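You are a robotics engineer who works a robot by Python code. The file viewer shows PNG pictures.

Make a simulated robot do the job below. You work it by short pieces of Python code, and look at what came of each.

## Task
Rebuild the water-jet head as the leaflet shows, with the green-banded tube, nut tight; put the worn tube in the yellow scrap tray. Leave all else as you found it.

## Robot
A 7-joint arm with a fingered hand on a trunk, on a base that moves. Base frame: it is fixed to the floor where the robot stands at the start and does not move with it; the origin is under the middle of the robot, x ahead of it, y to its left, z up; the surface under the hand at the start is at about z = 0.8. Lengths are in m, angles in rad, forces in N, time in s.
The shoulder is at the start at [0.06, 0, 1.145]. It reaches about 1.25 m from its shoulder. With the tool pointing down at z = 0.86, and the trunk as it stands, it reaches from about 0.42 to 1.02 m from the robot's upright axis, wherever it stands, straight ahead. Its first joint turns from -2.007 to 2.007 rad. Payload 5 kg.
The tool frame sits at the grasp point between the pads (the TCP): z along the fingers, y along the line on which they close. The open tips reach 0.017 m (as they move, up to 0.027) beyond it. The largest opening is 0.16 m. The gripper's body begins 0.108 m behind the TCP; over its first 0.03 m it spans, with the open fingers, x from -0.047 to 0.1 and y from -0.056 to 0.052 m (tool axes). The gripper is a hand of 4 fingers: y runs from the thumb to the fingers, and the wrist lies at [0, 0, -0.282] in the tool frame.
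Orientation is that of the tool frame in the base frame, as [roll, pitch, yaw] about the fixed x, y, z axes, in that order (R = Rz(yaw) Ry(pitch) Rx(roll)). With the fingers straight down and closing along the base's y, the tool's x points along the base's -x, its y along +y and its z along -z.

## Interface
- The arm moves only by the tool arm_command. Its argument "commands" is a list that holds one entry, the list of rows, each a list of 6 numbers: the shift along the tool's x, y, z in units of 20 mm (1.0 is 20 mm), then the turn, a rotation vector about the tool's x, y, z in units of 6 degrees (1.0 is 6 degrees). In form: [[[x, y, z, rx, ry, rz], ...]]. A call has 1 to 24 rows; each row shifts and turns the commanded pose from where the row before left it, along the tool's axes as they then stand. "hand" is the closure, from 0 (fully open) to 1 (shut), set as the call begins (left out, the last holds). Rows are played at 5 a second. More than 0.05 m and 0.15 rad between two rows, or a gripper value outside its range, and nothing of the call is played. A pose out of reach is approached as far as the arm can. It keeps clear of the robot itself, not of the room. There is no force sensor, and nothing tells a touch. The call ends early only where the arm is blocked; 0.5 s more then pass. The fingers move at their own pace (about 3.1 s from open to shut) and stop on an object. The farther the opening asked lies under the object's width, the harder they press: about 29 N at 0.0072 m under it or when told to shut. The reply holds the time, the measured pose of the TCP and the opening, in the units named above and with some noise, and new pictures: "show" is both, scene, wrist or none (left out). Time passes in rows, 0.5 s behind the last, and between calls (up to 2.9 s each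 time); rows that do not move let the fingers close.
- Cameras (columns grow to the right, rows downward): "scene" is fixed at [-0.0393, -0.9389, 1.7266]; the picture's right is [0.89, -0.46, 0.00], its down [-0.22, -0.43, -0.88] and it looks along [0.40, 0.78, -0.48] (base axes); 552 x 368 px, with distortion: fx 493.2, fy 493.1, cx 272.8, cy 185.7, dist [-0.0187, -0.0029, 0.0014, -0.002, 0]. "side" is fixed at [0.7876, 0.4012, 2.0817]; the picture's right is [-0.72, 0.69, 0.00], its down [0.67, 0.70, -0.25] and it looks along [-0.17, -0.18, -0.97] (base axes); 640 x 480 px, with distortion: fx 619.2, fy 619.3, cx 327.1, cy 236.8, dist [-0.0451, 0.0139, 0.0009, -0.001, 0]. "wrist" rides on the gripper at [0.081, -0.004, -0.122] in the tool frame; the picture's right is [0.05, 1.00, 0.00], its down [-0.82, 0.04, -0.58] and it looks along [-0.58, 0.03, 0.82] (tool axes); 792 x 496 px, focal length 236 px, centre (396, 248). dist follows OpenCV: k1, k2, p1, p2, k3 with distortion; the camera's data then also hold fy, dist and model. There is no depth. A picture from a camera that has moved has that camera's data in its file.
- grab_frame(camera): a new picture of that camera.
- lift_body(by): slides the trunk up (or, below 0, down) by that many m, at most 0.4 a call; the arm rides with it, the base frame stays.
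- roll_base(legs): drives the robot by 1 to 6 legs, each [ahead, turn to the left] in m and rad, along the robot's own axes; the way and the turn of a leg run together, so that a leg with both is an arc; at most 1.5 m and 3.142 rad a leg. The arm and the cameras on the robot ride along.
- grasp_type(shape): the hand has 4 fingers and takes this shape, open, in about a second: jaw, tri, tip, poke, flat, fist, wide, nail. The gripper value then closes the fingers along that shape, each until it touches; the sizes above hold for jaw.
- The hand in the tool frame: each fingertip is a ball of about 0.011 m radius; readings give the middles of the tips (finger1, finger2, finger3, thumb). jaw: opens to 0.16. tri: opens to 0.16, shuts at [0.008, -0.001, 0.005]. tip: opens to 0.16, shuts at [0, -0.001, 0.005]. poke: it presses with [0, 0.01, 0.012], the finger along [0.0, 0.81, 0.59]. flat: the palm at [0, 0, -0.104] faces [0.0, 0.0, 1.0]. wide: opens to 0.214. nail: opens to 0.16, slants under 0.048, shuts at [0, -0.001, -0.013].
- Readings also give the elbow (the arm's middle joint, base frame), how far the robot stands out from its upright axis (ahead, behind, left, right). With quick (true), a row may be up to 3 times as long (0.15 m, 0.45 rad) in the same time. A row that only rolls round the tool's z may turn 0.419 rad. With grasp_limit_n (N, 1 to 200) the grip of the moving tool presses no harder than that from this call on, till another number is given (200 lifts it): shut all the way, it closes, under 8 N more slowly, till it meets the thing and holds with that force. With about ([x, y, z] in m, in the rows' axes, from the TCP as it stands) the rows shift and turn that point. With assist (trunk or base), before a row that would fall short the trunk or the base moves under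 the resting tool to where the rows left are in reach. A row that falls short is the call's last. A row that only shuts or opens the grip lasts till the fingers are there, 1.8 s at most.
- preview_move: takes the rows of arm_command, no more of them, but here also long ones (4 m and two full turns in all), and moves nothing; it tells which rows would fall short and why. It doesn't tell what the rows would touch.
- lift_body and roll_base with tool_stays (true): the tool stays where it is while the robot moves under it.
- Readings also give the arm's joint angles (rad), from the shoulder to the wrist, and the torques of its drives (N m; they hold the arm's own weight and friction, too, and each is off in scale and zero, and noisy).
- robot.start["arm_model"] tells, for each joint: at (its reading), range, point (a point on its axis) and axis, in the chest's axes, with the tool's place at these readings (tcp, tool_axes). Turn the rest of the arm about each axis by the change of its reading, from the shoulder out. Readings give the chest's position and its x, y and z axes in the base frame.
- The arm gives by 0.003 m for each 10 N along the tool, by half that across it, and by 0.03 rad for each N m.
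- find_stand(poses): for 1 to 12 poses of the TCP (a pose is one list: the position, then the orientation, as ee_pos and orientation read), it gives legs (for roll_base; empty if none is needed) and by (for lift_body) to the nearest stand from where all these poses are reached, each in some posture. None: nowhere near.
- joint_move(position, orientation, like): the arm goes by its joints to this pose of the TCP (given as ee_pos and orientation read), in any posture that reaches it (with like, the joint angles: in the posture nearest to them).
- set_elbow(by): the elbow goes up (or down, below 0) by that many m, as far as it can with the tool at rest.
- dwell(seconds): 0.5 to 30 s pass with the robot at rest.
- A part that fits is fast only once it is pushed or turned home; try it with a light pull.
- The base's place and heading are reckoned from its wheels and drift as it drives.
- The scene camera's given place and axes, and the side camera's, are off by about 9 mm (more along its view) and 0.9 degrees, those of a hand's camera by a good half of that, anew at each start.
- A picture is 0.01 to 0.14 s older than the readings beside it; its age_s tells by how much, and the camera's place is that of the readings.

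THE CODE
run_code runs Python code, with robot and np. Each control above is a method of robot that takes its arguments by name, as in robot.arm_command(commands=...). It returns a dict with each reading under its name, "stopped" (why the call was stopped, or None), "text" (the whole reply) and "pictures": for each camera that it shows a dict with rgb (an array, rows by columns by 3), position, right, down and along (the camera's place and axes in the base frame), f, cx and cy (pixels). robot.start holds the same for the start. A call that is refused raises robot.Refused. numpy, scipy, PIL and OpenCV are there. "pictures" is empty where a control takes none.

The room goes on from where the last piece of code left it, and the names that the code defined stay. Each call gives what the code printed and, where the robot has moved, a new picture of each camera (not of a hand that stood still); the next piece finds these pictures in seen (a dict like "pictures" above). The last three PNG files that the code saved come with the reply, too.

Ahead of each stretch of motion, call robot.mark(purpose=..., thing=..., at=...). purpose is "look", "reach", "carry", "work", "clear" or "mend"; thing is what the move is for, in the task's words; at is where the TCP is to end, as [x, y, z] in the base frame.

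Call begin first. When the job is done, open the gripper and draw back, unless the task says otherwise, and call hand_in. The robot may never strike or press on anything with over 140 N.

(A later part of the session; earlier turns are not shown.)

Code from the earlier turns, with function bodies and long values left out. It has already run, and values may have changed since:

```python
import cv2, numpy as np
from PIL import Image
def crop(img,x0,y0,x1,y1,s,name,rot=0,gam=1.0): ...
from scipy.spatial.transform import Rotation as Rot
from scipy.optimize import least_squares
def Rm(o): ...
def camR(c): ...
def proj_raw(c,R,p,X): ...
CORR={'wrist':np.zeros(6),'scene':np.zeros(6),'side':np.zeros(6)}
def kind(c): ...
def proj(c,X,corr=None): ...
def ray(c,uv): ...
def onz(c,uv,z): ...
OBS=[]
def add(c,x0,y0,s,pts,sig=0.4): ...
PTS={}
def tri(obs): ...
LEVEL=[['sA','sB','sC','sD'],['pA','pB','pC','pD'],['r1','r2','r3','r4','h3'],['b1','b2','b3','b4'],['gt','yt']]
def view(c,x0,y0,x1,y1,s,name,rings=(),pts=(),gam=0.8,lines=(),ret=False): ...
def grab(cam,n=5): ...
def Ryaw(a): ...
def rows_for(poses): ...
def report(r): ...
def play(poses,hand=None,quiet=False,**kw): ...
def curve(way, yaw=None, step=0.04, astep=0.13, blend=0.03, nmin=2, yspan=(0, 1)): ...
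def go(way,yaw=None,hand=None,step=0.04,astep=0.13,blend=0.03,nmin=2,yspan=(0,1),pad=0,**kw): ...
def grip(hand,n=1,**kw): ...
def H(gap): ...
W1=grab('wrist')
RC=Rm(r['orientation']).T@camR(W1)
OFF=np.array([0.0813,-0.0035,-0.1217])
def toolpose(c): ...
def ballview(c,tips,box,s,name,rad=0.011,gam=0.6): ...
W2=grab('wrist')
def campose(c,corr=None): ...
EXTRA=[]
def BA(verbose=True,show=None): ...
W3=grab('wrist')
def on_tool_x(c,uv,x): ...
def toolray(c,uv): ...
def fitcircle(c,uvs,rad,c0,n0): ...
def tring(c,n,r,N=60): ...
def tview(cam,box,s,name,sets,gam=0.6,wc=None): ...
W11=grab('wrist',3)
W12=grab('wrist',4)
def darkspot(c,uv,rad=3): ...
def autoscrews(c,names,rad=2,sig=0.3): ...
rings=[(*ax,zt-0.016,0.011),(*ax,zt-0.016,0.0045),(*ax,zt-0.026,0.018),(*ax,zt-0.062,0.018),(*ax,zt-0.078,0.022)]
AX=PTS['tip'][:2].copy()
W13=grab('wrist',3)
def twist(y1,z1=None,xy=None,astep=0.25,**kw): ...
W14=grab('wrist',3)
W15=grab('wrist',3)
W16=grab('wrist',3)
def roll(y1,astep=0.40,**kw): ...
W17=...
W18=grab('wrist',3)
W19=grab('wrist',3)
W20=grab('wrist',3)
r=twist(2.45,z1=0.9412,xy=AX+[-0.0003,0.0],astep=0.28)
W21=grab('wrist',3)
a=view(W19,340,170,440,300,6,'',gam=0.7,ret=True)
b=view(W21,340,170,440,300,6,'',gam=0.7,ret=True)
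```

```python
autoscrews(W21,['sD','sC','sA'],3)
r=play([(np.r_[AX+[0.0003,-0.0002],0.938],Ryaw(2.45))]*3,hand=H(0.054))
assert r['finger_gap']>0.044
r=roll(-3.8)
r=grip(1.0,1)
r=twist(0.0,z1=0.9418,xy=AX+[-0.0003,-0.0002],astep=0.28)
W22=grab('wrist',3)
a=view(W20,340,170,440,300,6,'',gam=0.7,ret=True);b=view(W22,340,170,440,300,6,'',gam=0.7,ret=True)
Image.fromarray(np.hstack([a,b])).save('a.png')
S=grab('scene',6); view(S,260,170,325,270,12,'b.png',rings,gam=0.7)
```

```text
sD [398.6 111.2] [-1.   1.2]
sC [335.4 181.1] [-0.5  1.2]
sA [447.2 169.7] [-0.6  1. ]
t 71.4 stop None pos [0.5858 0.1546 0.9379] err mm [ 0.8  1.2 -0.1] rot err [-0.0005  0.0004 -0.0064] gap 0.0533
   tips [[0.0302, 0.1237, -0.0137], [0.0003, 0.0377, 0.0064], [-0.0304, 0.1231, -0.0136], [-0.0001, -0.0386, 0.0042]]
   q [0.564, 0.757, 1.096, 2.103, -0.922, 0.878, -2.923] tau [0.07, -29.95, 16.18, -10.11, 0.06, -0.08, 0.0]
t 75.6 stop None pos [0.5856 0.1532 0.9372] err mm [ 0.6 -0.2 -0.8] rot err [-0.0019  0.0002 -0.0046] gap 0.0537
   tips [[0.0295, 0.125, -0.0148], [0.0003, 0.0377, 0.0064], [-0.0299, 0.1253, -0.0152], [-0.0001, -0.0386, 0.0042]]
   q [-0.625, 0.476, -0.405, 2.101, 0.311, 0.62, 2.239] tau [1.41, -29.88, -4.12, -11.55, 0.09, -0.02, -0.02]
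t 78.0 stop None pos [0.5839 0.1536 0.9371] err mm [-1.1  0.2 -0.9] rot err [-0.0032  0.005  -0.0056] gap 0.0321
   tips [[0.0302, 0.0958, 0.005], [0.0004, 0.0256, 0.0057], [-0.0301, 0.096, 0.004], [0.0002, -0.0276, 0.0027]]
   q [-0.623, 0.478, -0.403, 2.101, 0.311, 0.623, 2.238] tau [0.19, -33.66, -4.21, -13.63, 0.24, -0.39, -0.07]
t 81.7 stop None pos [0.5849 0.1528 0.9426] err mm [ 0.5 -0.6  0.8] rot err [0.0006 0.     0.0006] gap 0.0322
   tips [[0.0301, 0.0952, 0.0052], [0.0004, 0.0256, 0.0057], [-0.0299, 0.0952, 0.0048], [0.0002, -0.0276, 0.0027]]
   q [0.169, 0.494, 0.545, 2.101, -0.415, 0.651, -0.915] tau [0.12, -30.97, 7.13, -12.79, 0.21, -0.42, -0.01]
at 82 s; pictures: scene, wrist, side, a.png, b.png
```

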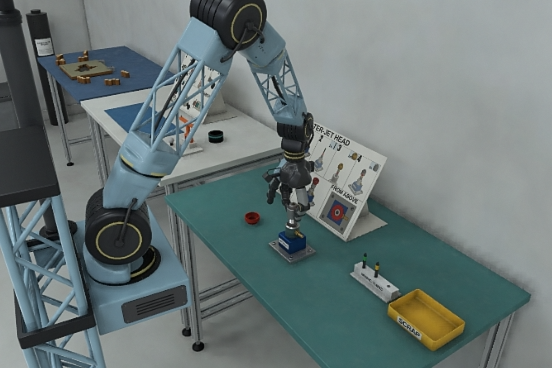

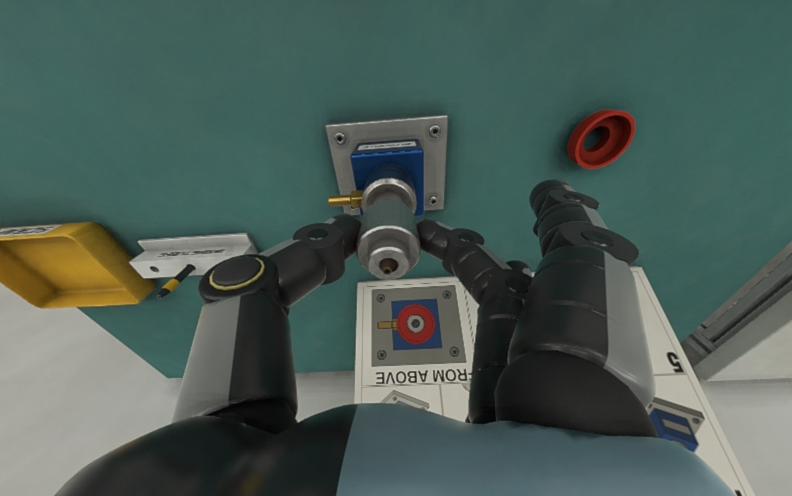

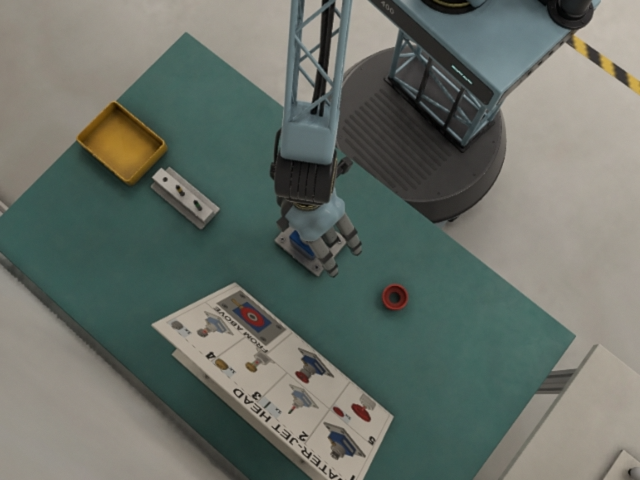

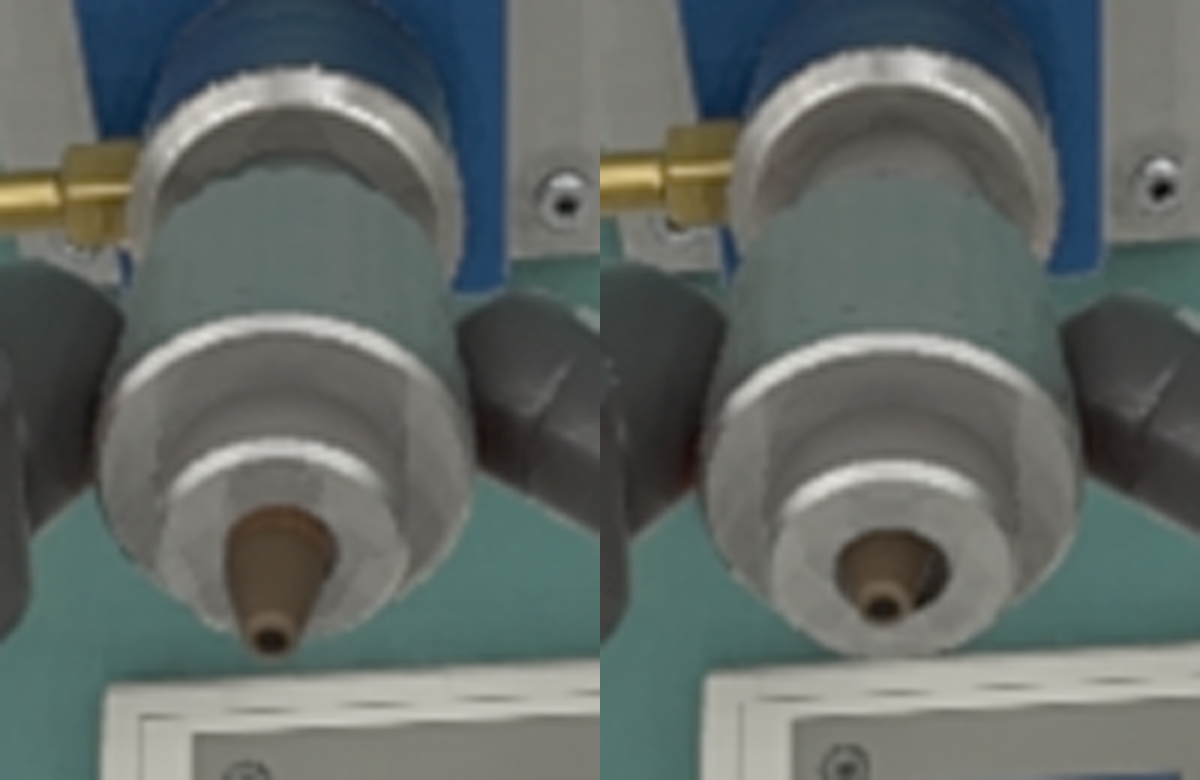

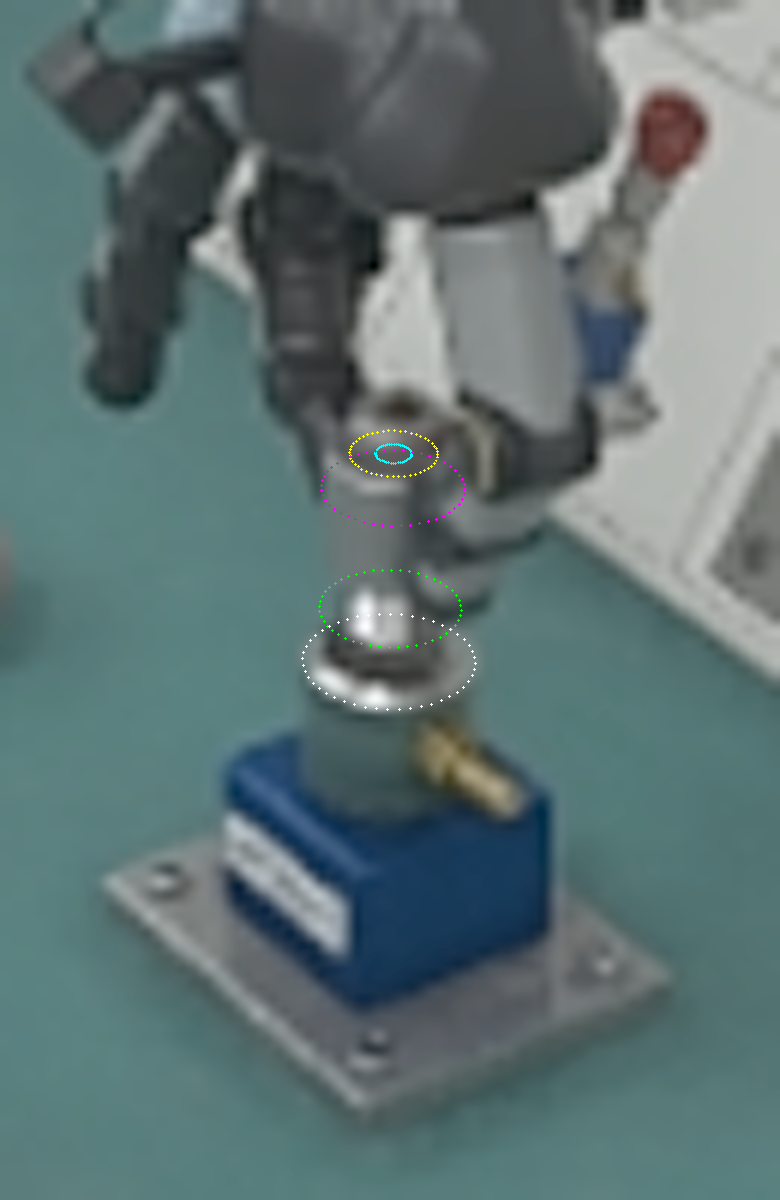

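```python
autoscrews(W22,['sA','sB','sC'],3)
robot.mark(purpose='carry',thing='nut',at=[0.52,-0.01,0.825])
r=go([[AX[0]-0.0003,AX[1]+0.0002,1.008]],step=0.012)
W23=grab('wrist',3)
view(W23,320,110,470,300,6,'a.png',gam=0.7)
S=grab('scene',6); view(S,260,160,325,260,12,'b.png',gam=0.7)
```

```text
sA [339.7 138.7] [-1.1  0.2]
sB [435.3 131.3] [-0.8  0.4]
sC [433.6 201.7] [-0.6  0.5]
t 83.7 stop None pos [0.5855 0.1528 1.0083] err mm [ 1.1 -1.   0.3] rot err [ 0.0006 -0.     -0.0026] gap 0.0322
   tips [[0.0301, 0.0952, 0.0052], [0.0004, 0.0256, 0.0057], [-0.0299, 0.0952, 0.0048], [0.0002, -0.0276, 0.0027]]
   q [0.229, 0.394, 0.609, 2.066, -0.319, 0.771, -0.99] tau [0.89, -28.77, 7.23, -13.91, 0.28, -0.1, -0.06]
at 84 s; pictures: scene, wrist, side, a.png, b.png
```

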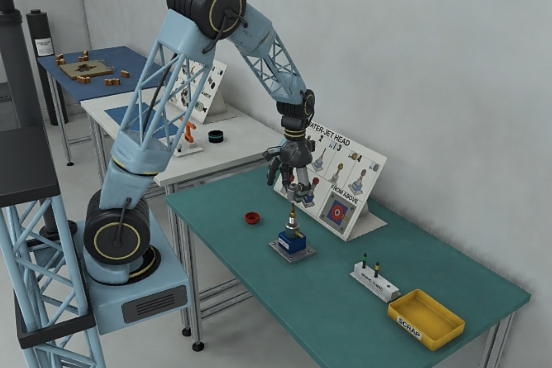

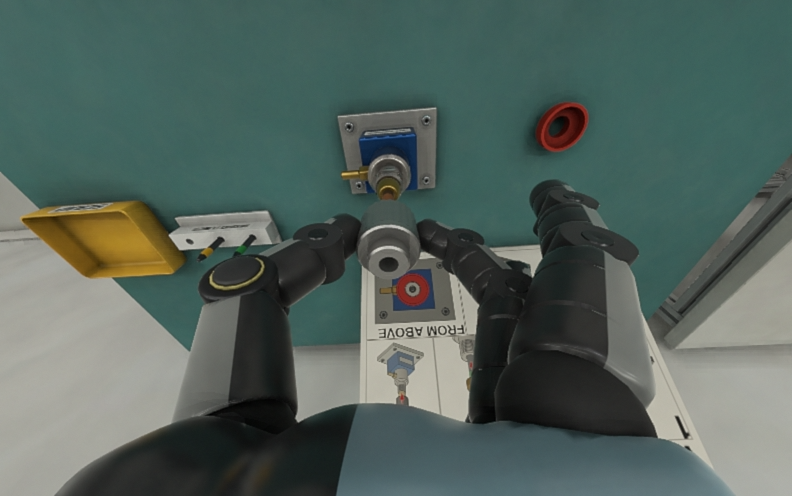

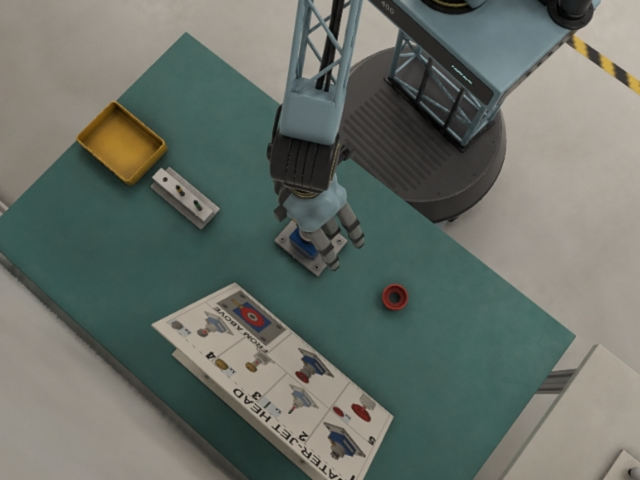

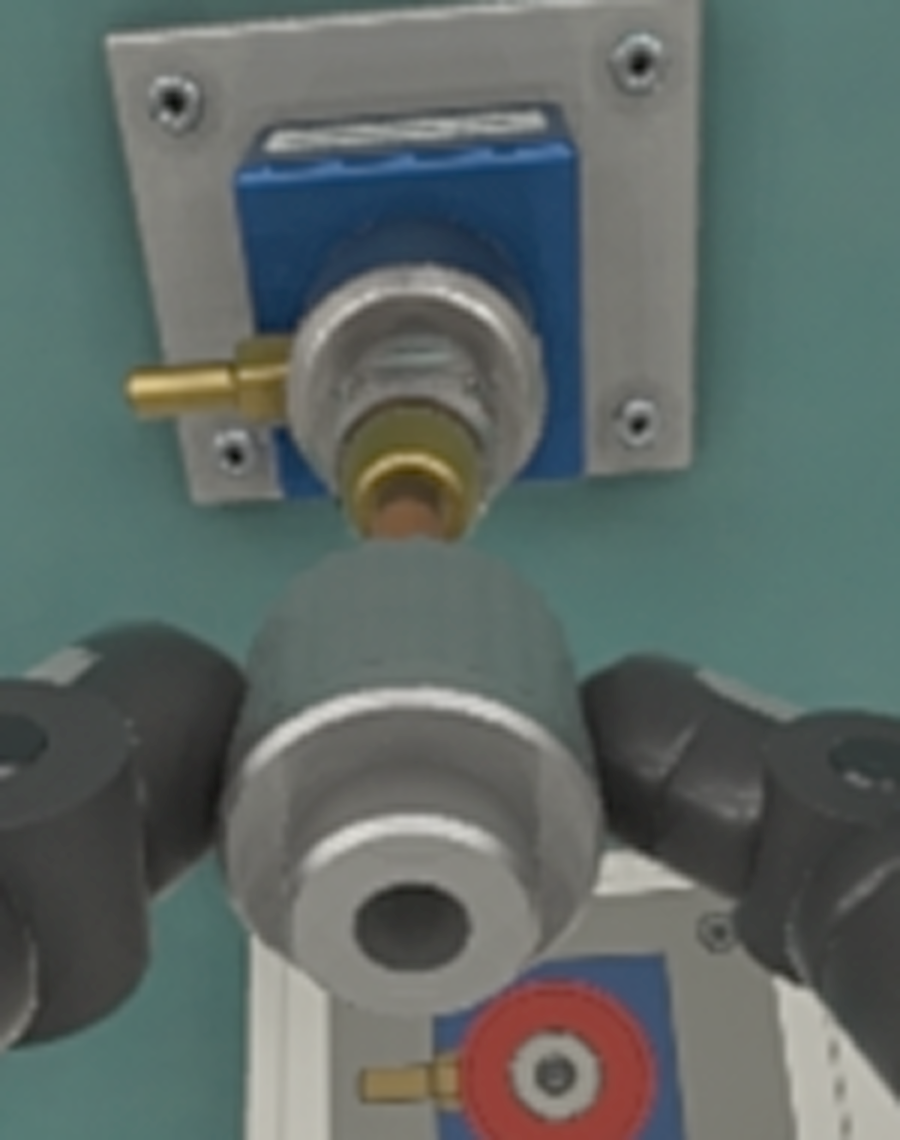

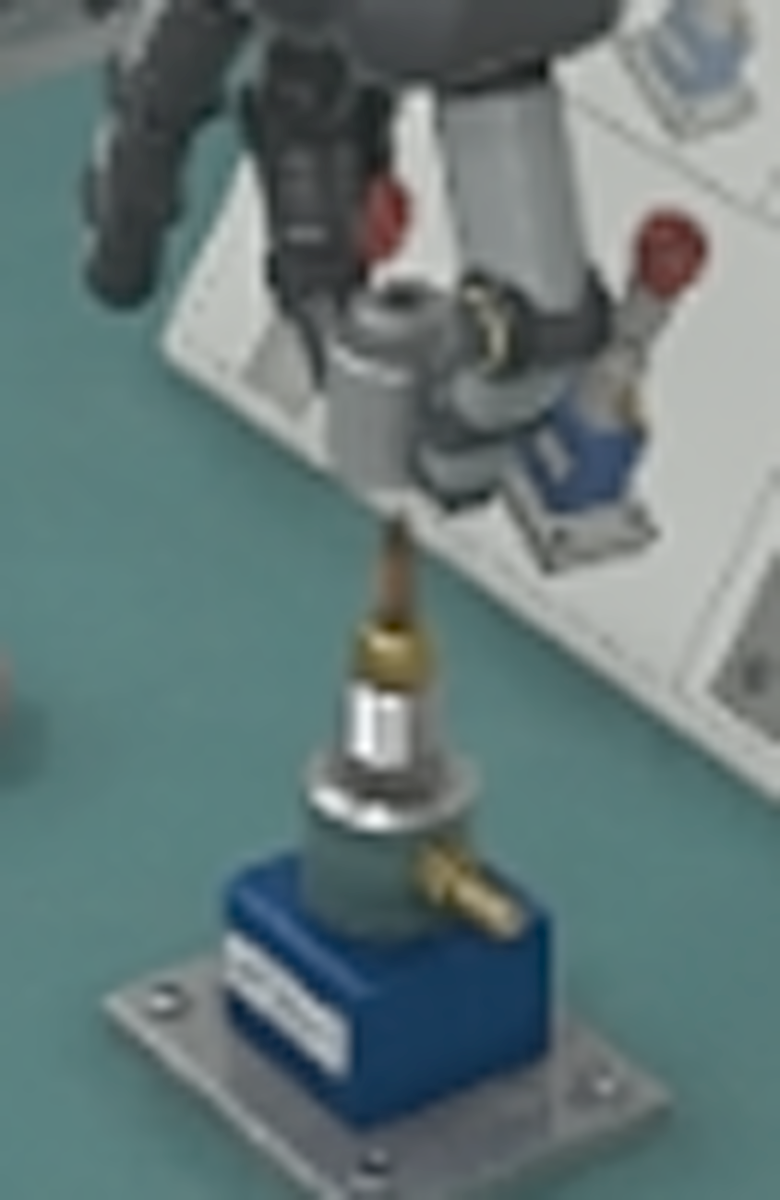

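```python
autoscrews(W23,['sA','sB','sC','sD'],3)
# let each wrist picture have a small turn of its own, too
def campose(c,corr=None):
    k=(corr or CORR)[kind(c)]; R=camR(c)
    d=(corr or {}).get(id(c),c.get('d6',np.zeros(6)))
    R2=R@Rot.from_rotvec(k[:3]).as_matrix(); p=np.array(c['position'])+R@k[3:6]
    if kind(c)=='wrist':
        t,Rt=toolpose(c); w=t+Rt@[0,0,-0.2]; dR=Rot.from_rotvec(d[3:]).as_matrix()
        return dR@R2, w+dR@(p-w)+d[:3]
    return R2,p
def toolray(c,uv):
    k=CORR['wrist']; x=np.array([(uv[0]-c['cx'])/c['f'],(uv[1]-c['cy'])/c['f'],1.]); d=RC@Rot.from_rotvec(k[:3]).as_matrix()@x
    return OFF+RC@k[3:6], d/np.linalg.norm(d)
def tproj(X):
    k=CORR['wrist']; return proj_raw(W1,RC@Rot.from_rotvec(k[:3]).as_matrix(),OFF+RC@k[3:6],X)
def truepose(c):
    t,Rt=toolpose(c); d=c.get('d6',np.zeros(6)); w=t+Rt@[0,0,-0.2]; dR=Rot.from_rotvec(d[3:]).as_matrix()
    return w+dR@(t-w)+d[:3], dR@Rt
SG=np.array([.0005]*3+[.003]*3)
def BA(verbose=True,show=None):
    names=sorted({o[1] for o in OBS})
    X0=np.array([PTS.get(n) if n in PTS else tri([(o[0],o[2]) for o in OBS if o[1]==n]) for n in names])
    ks=['wrist','scene','side']; idx={n:i for i,n in enumerate(names)}
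    cams={}
    for o in OBS: cams.setdefault(id(o[0]),[o[0],[]])[1].append(o)
    wc=[v[0] for v in cams.values() if kind(v[0])=='wrist']; n0=18+6*len(wc)
    CL=[(c,[idx[o[1]] for o in os_],np.array([o[2] for o in os_]),np.array([o[3] for o in os_])[:,None]) for c,os_ in cams.values()]
    cache={}
    def res(x):
        corr={k:x[6*i:6*i+6] for i,k in enumerate(ks)}; X=x[n0:].reshape(-1,3); r=[(x[18:n0].reshape(-1,6)/SG).ravel()]
        for i,c in enumerate(wc): corr[id(c)]=x[18+6*i:24+6*i]
        for c,ii,uv0,sg in CL:
            key=(id(c),corr[kind(c)].tobytes(),corr.get(id(c),np.zeros(1)).tobytes())
            if key not in cache: cache[key]=campose(c,corr)
            r.append(((proj_raw(c,*cache[key],X[ii])-uv0)/sg).ravel())
        for k in ks:
            f=0.55 if k=='wrist' else 1
            r.append(corr[k]/(f*np.array([.009,.009,.009,.005,.005,.008 if k=='wrist' else 0.02])))
        for g in LEVEL:
            z=X[[idx[n] for n in g if n in idx],2]; r.append((z-z.mean())/0.0003)
        r.append((X[[idx[n] for n in ['sA','sB','sC','sD']]].mean(0)-X[idx['tip']])[:2]/0.0002)
        for f in EXTRA: r.append(np.atleast_1d(f(corr,lambda n:X[idx[n]])))
        return np.concatenate(r)
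    s=least_squares(res,np.concatenate([CORR[k] for k in ks]+[c.get('d6',np.zeros(6)) for c in wc]+[X0.ravel()]),loss='soft_l1',x_scale=0.01,max_nfev=12)
    for i,k in enumerate(ks): CORR[k]=s.x[6*i:6*i+6]
    for i,c in enumerate(wc): c['d6']=s.x[18+6*i:24+6*i]
    C=np.linalg.inv(s.jac.T@s.jac); sd=np.sqrt(np.diag(C))[n0:].reshape(-1,3)
    for n,X in zip(names,s.x[n0:].reshape(-1,3)): PTS[n]=X
    if verbose:
        print('cost',s.cost,len(s.fun)); print({k:np.round(v,4) for k,v in CORR.items()}); print('d6 rms',np.round(np.sqrt(np.mean([c['d6']**2 for c in wc],0))*1000,2))
        for n in (show or names): print(n,np.round(PTS[n],4),np.round(sd[idx[n]]*1000,1),'rms px',np.round(np.sqrt(np.mean([(proj(o[0],PTS[n])[0]-o[2])**2 for o in OBS if o[1]==n])),2))
add(W13,310,100,6,dict(tip=(464,1114)),0.4); add(W14,310,100,6,dict(tip=(471,1118)),0.4); add(W17,310,100,6,dict(tip=(469,1090)),0.6); add(W15,310,100,6,dict(tip=(464,1091)),0.6)
import time; t0=time.time(); BA(show=['sA','sB','sC','sD','pA','pB','tip','gt','b1','r1']); print(time.time()-t0)
def zline(c,uv,xy):
    p,d=ray(c,uv); t=((np.array(xy)-p[:2])@d[:2])/(d[:2]@d[:2]); return p+t*d
print('table',zline(W11,(830/4,140+82/4),PTS['pB'][:2]))
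ax=PTS['tip'][:2]
def tview(cam,box,s,name,sets,gam=0.6,ret=False,rings=()):
    im=view(cam,*box,s,name,gam=gam,ret=True,rings=rings)
    cols=[(255,255,0),(0,255,255),(255,0,255),(0,255,0),(255,255,255),(255,128,0)]
    for i,X in enumerate(sets):
        for u,v in (tproj(X)-box[:2])*s: cv2.circle(im,(int(u),int(v)),1,cols[i%6],-1)
    if ret: return im
    Image.fromarray(im).save(name)
up=np.array([0,0,-1.])
nutsets=lambda c,n=up:[tring(c,n,0.018),tring(c+0.036*n,n,0.018),tring(c+0.046*n,n,0.0113),tring(c+0.046*n,n,0.0052)]
crings=[(*ax,0.895,0.011),(*ax,0.921,0.011),(*ax,0.934,0.010),(*ax,0.938,0.008)]
tview(W23,(340,140,440,290),8,'a.png',nutsets(np.array([0,0,0.022])),rings=crings)
view(S,275,185,310,240,20,'b.png',crings)
```

```text
sA [349.2 127.1] [-0.2  1.3]
sB [426.7 120.7] [-0.4  1.4]
sC [426.5 180.8] [-0.4  1. ]
sD [359.3 186. ] [-0.   1.3]
cost 46.77387313989436 419
{'wrist': array([-0.0066,  0.0054,  0.0039,  0.0047, -0.0008, -0.0014]), 'scene': array([-0.0004, -0.0062, -0.0024, -0.0006,  0.001 , -0.0056]), 'side': array([-0.0061,  0.0082, -0.0073, -0.0006, -0.0043,  0.0192])}
d6 rms [0.34 0.42 0.4  0.72 0.74 0.2 ]
sA [0.5532 0.1027 0.813 ] [0.4 0.4 3.7] rms px 0.18
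sB [0.5418 0.1956 0.8127] [0.4 0.4 3.7] rms px 0.16
sC [0.6149 0.2046 0.813 ] [0.3 0.4 3.7] rms px 0.14
sD [0.6265 0.1116 0.8129] [0.4 0.4 3.7] rms px 0.19
pA [0.543  0.0893 0.8082] [0.5 0.5 3.8] rms px 0.13
pB [0.5284 0.2063 0.8082] [0.4 0.5 3.8] rms px 0.22
tip [0.5842 0.1534 0.9702] [0.3 0.3 3.6] rms px 0.26
gt [ 0.7092 -0.0512  0.8792] [1.2 1.3 3.9] rms px 0.2
b1 [ 0.6951 -0.178   0.8026] [1.4 1.7 4. ] rms px 0.15
r1 [ 0.7109 -0.1763  0.8277] [1.5 1.7 4. ] rms px 0.13
2.4142234325408936
table [0.52876616 0.20649433 0.7999885 ]
at 84 s; pictures: a.png, b.png
```

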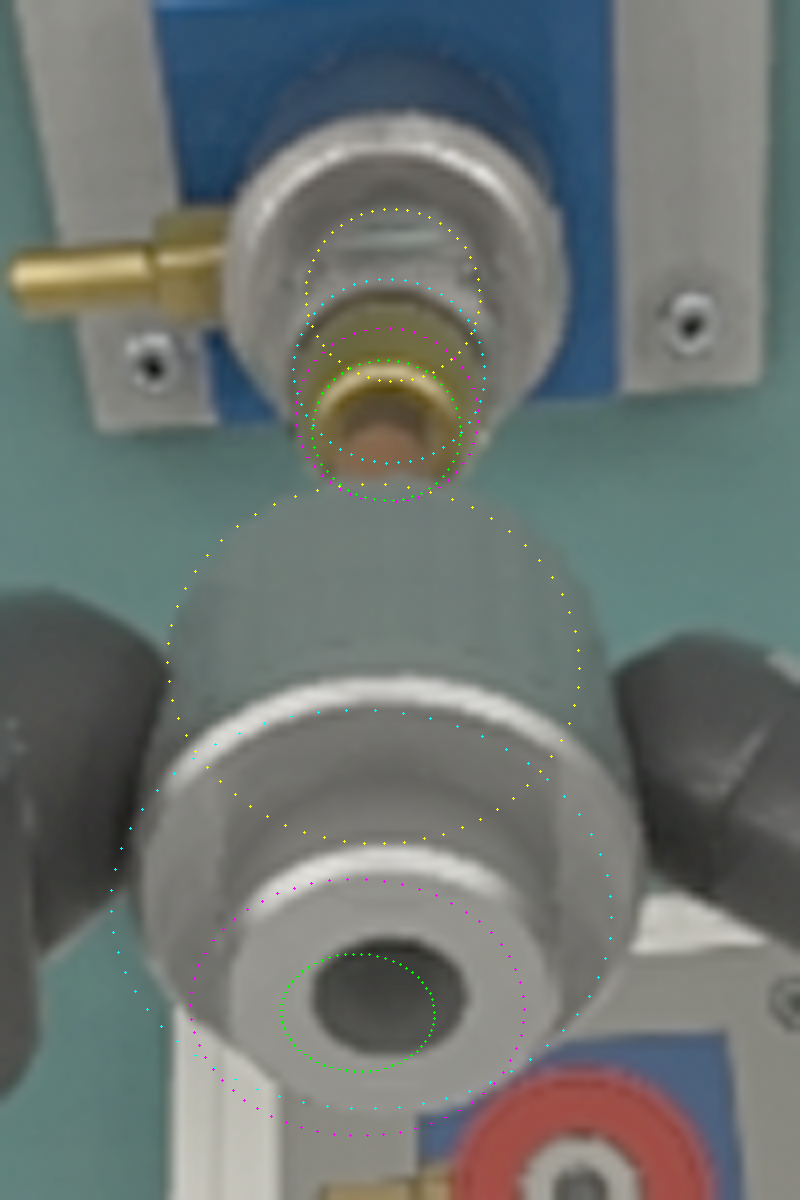

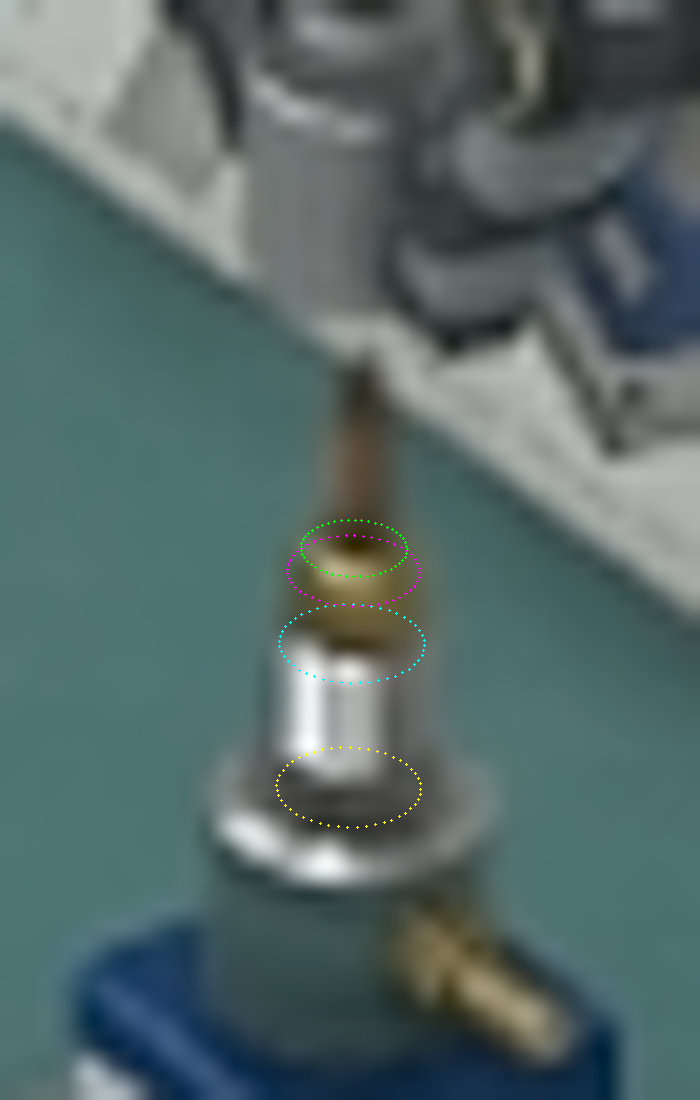

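```python
for n,c in dict(W1=W1,W2=W2,W3=W3,W12=W12,W13=W13,W14=W14,W15=W15,W16=W16,W17=W17,W18=W18,W19=W19,W20=W20,W21=W21,W22=W22,W23=W23).items():
    p,R=toolpose(c); p2,R2=truepose(c)
    print(n,np.round(p,4),np.round(p2,4),'tip in tool',np.round(R2.T@(PTS['tip']-p2)*1000,1),'px',np.round(proj(c,PTS['tip'])[0],1),np.round(tproj(R2.T@(PTS['tip']-p2))[0],1),'tilt',np.round(R2[:2,2],4))
print(RC)
```

```text
W1 [0.5817 0.1506 1.0183] [0.5824 0.1503 1.0187] tip in tool [-1.7  3.1 48.4] px [391.4 209.9] [391.4 209.9] tilt [ 0.0011 -0.0013]
W2 [0.5833 0.1521 0.965 ] [0.5839 0.152  0.9656] tip in tool [-0.3  1.4 -4.6] px [388.  246.8] [388.  246.8] tilt [ 0.001  -0.0026]
W3 [0.5844 0.1513 0.9669] [0.5844 0.1513 0.9669] tip in tool [ 0.1  2.1 -3.4] px [389.2 245. ] [389.2 245. ] tilt [ 0.0017 -0.002 ]
W12 [0.5852 0.1544 1.0036] [0.5843 0.1546 1.0038] tip in tool [ 0.8  0.9 33.6] px [388.4 215.7] [388.4 215.7] tilt [-0.0044  0.001 ]
W13 [0.5836 0.1566 0.9301] [0.584  0.1555 0.9304] tip in tool [  1.3   1.7 -39.8] px [387.4 285.8] [387.4 285.8] tilt [-0.004  -0.0028]
W14 [0.5829 0.1541 0.932 ] [0.5833 0.1552 0.9309] tip in tool [  0.8   2.1 -39.3] px [388. 286.] [388. 286.] tilt [-0.0023 -0.0037]
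W15 [0.5862 0.1549 0.9332] [0.5857 0.155  0.933 ] tip in tool [  1.6   1.7 -37.2] px [387.5 281.7] [387.5 281.7] tilt [-0.0039 -0.0012]
W16 [0.5846 0.1549 0.9345] [0.5851 0.1555 0.9343] tip in tool [  0.5   2.2 -36. ] px [388.5 281.6] [388.5 281.6] tilt [-0.0044  0.0019]
W17 [0.5851 0.1538 0.935 ] [0.5858 0.1545 0.9354] tip in tool [ -0.6   1.9 -34.8] px [387.9 281.7] [387.9 281.7] tilt [-0.003   0.0006]
W18 [0.5852 0.1513 0.935 ] [0.5847 0.1521 0.9352] tip in tool [  0.7   1.2 -35. ] px [386.5 280. ] [386.5 280. ] tilt [-0.0046 -0.0024]
W19 [0.5856 0.1555 0.9376] [0.5854 0.155  0.9375] tip in tool [  0.    2.1 -32.8] px [388.3 277.9] [388.3 277.9] tilt [-0.002  -0.0009]
W20 [0.5841 0.1528 0.9393] [0.5844 0.1524 0.9388] tip in tool [  0.1   0.8 -31.4] px [385.9 276. ] [385.9 276. ] tilt [ 0.0021 -0.0039]
W21 [0.586  0.156  0.9392] [0.5855 0.1553 0.9392] tip in tool [  0.3   2.4 -31.1] px [389.1 275.4] [389.1 275.4] tilt [-0.0025 -0.0035]
W22 [0.5854 0.1518 0.943 ] [0.5855 0.1523 0.9428] tip in tool [  1.2   1.  -27.5] px [386.6 269.3] [386.6 269.3] tilt [ 0.002  -0.0002]
W23 [0.5871 0.1533 1.0087] [0.5863 0.1533 1.0087] tip in tool [ 2.2  0.1 38.5] px [387.5 211. ] [387.5 211. ] tilt [ 0.0006 -0.0012]
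[[ 0.05102189 -0.81652575 -0.57504997]
 [ 0.9986965   0.04088639  0.0305549 ]
 [-0.00143714 -0.57585936  0.81754751]]
at 84 s; pictures: none, as the robot has not moved
```

```python
OFF=np.array([0.0813,-0.0043,-0.1217])
NUT_P=np.array([0.585,-0.075,0.8215])
robot.mark(purpose='carry',thing='nut',at=NUT_P.tolist())
r=go([[0.585,0.0,1.015],[0.585,-0.075,0.94],[0.585,-0.075,0.83]],step=0.035,blend=0.06)
r=go([NUT_P],step=0.004)
W24=grab('wrist',3)
a=view(W23,340,180,440,290,7,'',gam=0.7,ret=True);b=view(W24,340,180,440,290,7,'',gam=0.7,ret=True)
Image.fromarray(np.hstack([a,b])).save('a.png')
S=grab('scene',6); view(S,290,215,370,305,12,'b.png',gam=0.7)
```

```text
t 86.8 stop None pos [ 0.5856 -0.074   0.8289] err mm [ 0.6  1.  -1.1] rot err [ 0.0006  0.002  -0.0046] gap 0.0322
   tips [[0.0301, 0.0952, 0.0052], [0.0004, 0.0256, 0.0057], [-0.0299, 0.0952, 0.0048], [0.0002, -0.0276, 0.0027]]
   q [0.438, 0.654, 0.351, 2.154, -0.539, 0.419, -1.222] tau [0.08, -35.61, 6.03, -8.32, 0.1, -0.23, -0.01]
t 87.8 stop None pos [ 0.5854 -0.0745  0.8223] err mm [0.4 0.5 0.8] rot err [ 0.0006 -0.     -0.0026] gap 0.0322
   tips [[0.0301, 0.0952, 0.0052], [0.0004, 0.0256, 0.0057], [-0.0299, 0.0952, 0.0048], [0.0002, -0.0276, 0.0027]]
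   q [0.429, 0.665, 0.34, 2.154, -0.546, 0.407, -1.215] tau [0.96, -35.75, 6.37, -8.35, 0.11, -0.25, -0.05]
at 88 s; pictures: scene, wrist, side, a.png, b.png
```

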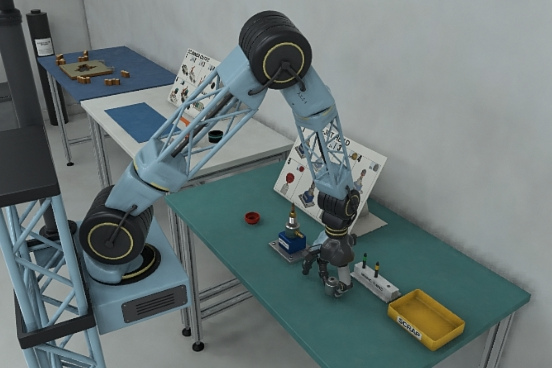

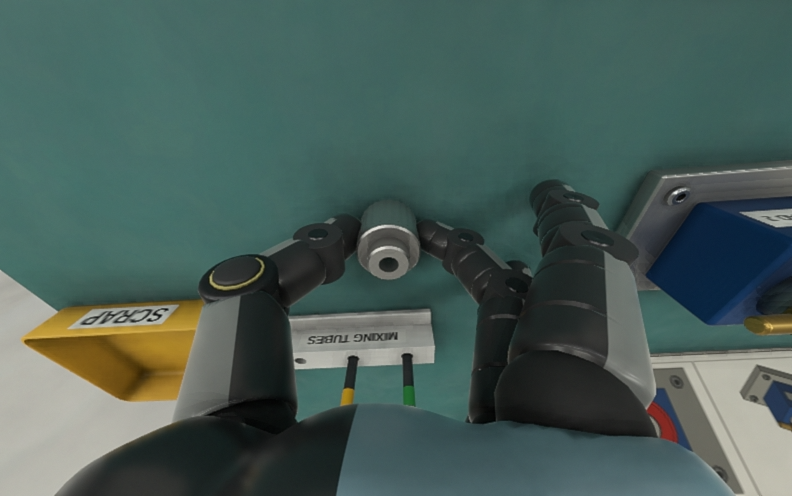

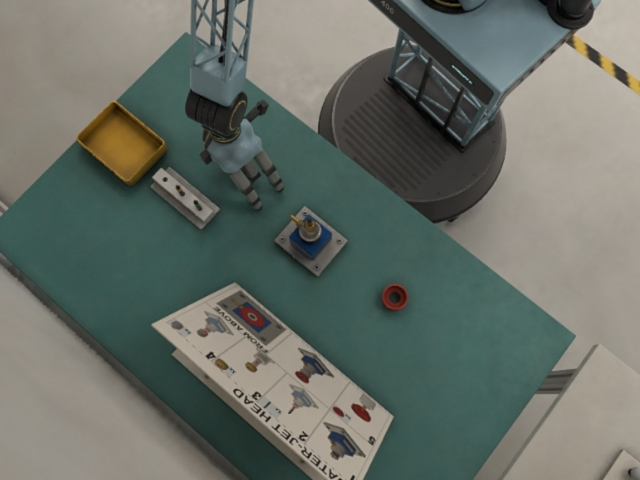

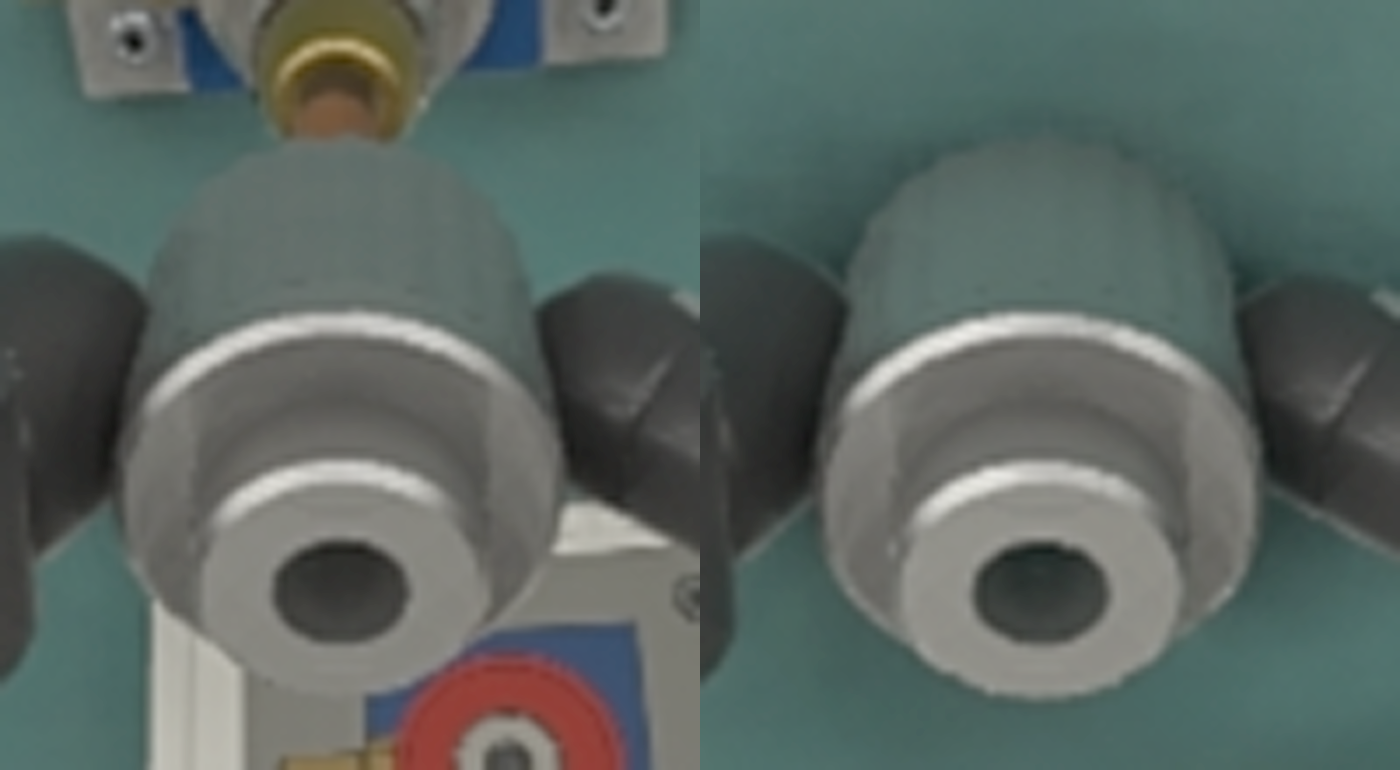

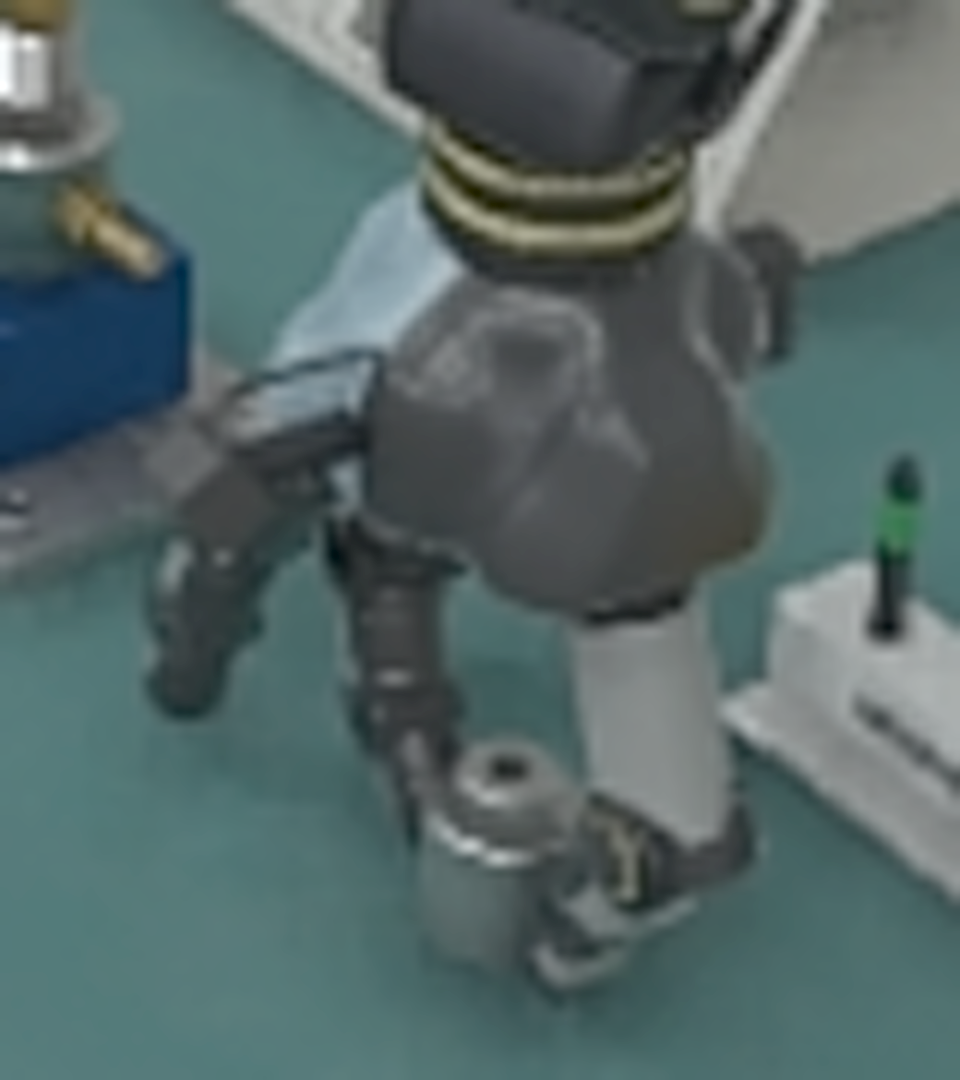

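```python
robot.mark(purpose='clear',thing='nut',at=[0.585,-0.075,0.90])
r=grip(H(0.052),1)
W25=grab('wrist',3)
AX=PTS['tip'][:2].copy()
robot.mark(purpose='reach',thing='collet',at=[*AX,0.936])
r=go([[0.585,-0.075,1.01],[AX[0],AX[1]-0.001,1.02],[AX[0],AX[1]-0.001,0.975]],step=0.04,blend=0.09)
W26=grab('wrist',4)
a=view(W25,340,180,440,290,7,'',gam=0.7,ret=True);b=view(W26,340,160,440,270,7,'',gam=0.7,ret=True)
Image.fromarray(np.hstack([a,b])).save('a.png')
S=grab('scene',8); view(S,315,255,385,305,14,'b.png',gam=0.7)
```

```text
t 89.5 stop None pos [ 0.5855 -0.0745  0.8221] err mm [0.5 0.5 0.6] rot err [ 0.0006 -0.     -0.0026] gap 0.0531
   tips [[0.0303, 0.1184, -0.0096], [-0.0005, 0.0369, 0.0059], [-0.0306, 0.1234, -0.0138], [0.0003, -0.038, 0.0041]]
   q [0.429, 0.665, 0.34, 2.152, -0.546, 0.407, -1.215] tau [0.07, -34.45, 5.87, -8.3, 0.17, -0.16, -0.02]
t 92.8 stop None pos [0.5851 0.1517 0.977 ] err mm [ 0.9 -0.7  2. ] rot err [ 0.0006 -0.     -0.0026] gap 0.0531
   tips [[0.0303, 0.1184, -0.0096], [-0.0005, 0.0369, 0.0059], [-0.0302, 0.1243, -0.015], [0.0003, -0.038, 0.0041]]
   q [0.206, 0.443, 0.581, 2.087, -0.368, 0.712, -0.951] tau [0.33, -29.32, 6.58, -12.57, 0.12, -0.29, 0.0]
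at 93 s; pictures: scene, wrist, side, a.png, b.png
```

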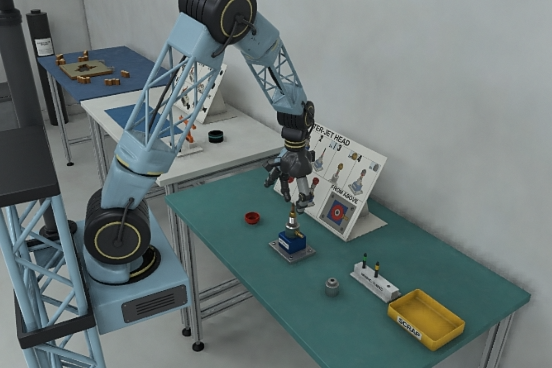

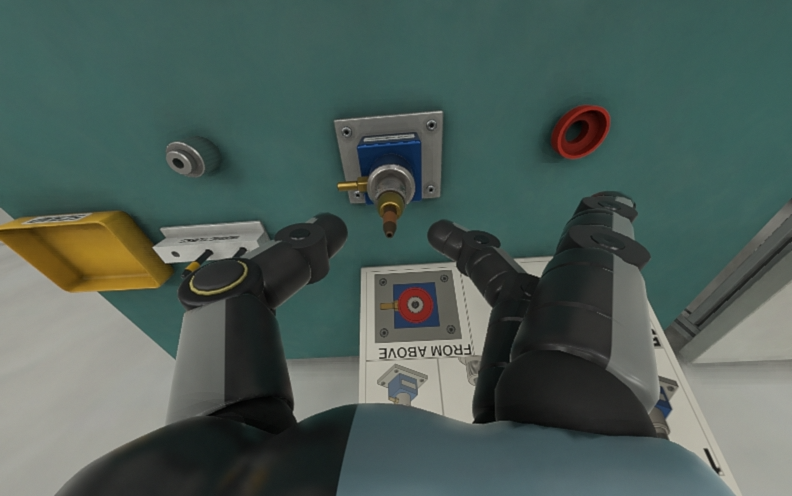

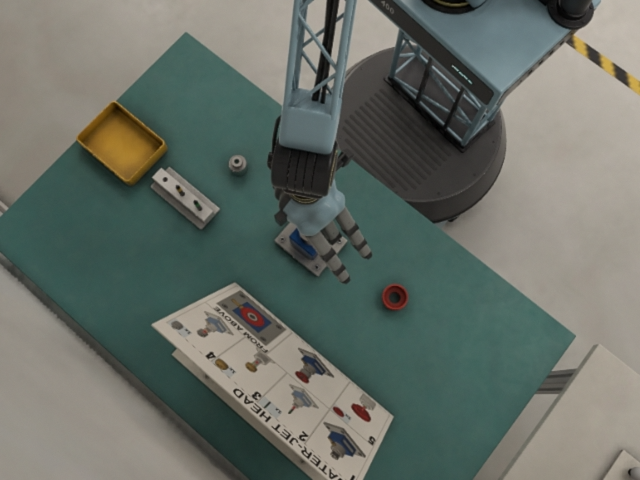

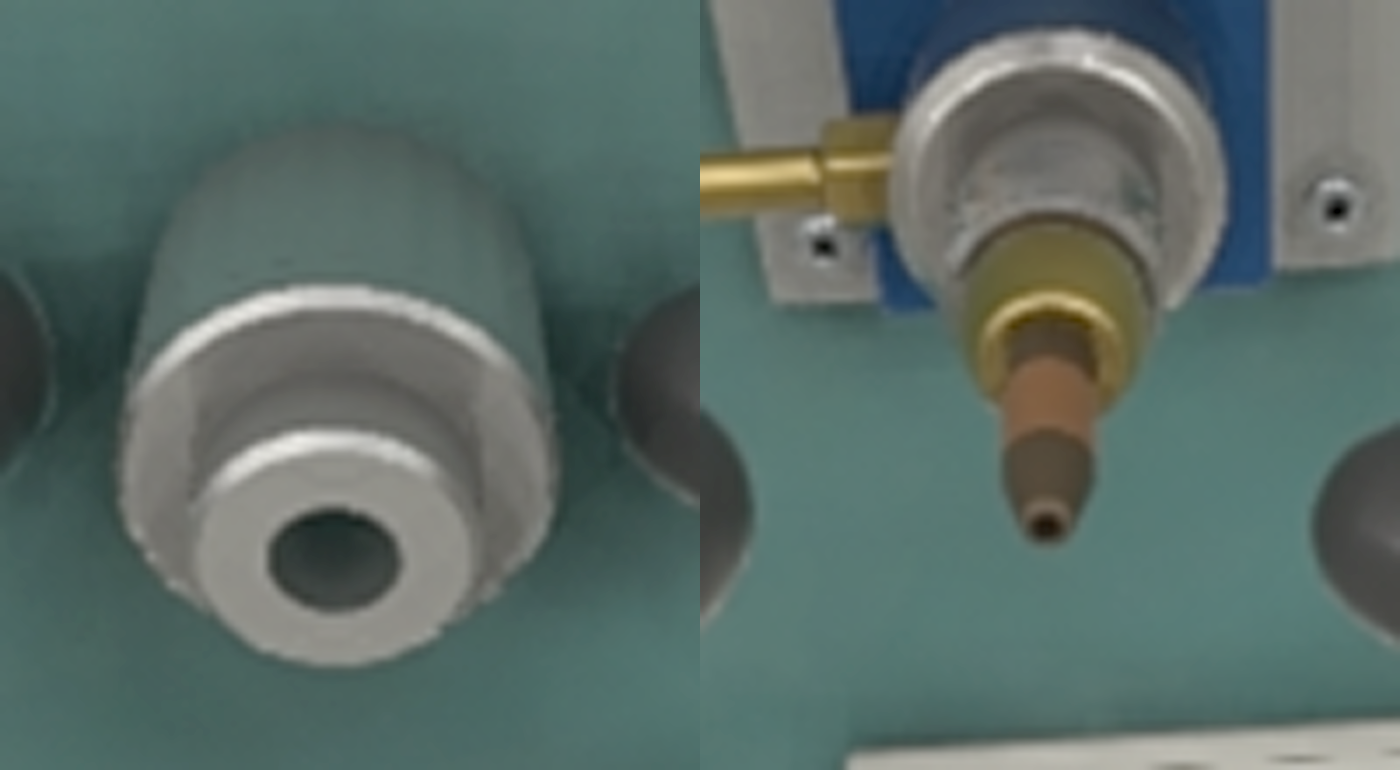

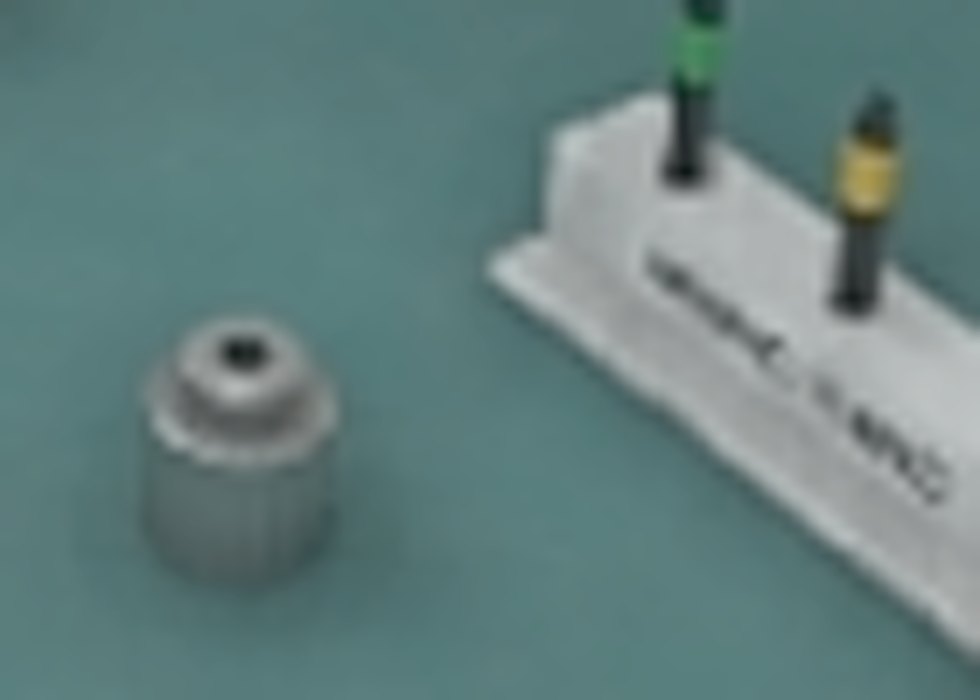

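```python
autoscrews(W26,['sA','sB','sC','sD'],3); add(W26,340,160,7,dict(tip=(1045-700,525)),0.3)
BA(show=['tip']); ax=PTS['tip'][:2]
print(truepose(W26)[0])
crings=[(*ax,0.895,0.012),(*ax,0.920,0.012),(*ax,0.920,0.010),(*ax,0.929,0.010),(*ax,0.936,0.008),(*ax,0.936,0.005)]
a=view(W26,362,165,418,245,14,'',crings,ret=True); b=view(W26,362,165,418,245,14,'',ret=True)
Image.fromarray(np.hstack([a,b])).save('a.png')
S=grab('scene',10)
a=view(S,280,195,305,235,28,'',crings,ret=True);b=view(S,280,195,305,235,28,'',ret=True)
Image.fromarray(np.hstack([a,b])).save('b.png')
Image.fromarray(np.ascontiguousarray(np.rot90(view(W15,0,310,150,430,8,'',ret=True),1))).save('c.png')
```

```text
sA [346.7 132.3] [ 0.2 -0.8]
sB [431.6 125.3] [ 0.1 -0.7]
sC [431.1 189.9] [ 0.2 -0.7]
sD [357.9 195.3] [ 0.2 -0.7]
cost 43.53446389158724 435
{'wrist': array([-0.0053,  0.0051,  0.0043,  0.0047, -0.0006, -0.0011]), 'scene': array([-0.0003, -0.0062, -0.0014, -0.0005,  0.0011, -0.0089]), 'side': array([-0.0058,  0.0079, -0.0077, -0.0003, -0.0041,  0.0182])}
d6 rms [0.18 0.3  0.36 1.46 1.4  0.58]
tip [0.5842 0.1533 0.9703] [0.3 0.3 3.6] rms px 0.26
[0.58564254 0.15218468 0.97647565]
at 93 s; pictures: a.png, b.png, c.png
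```

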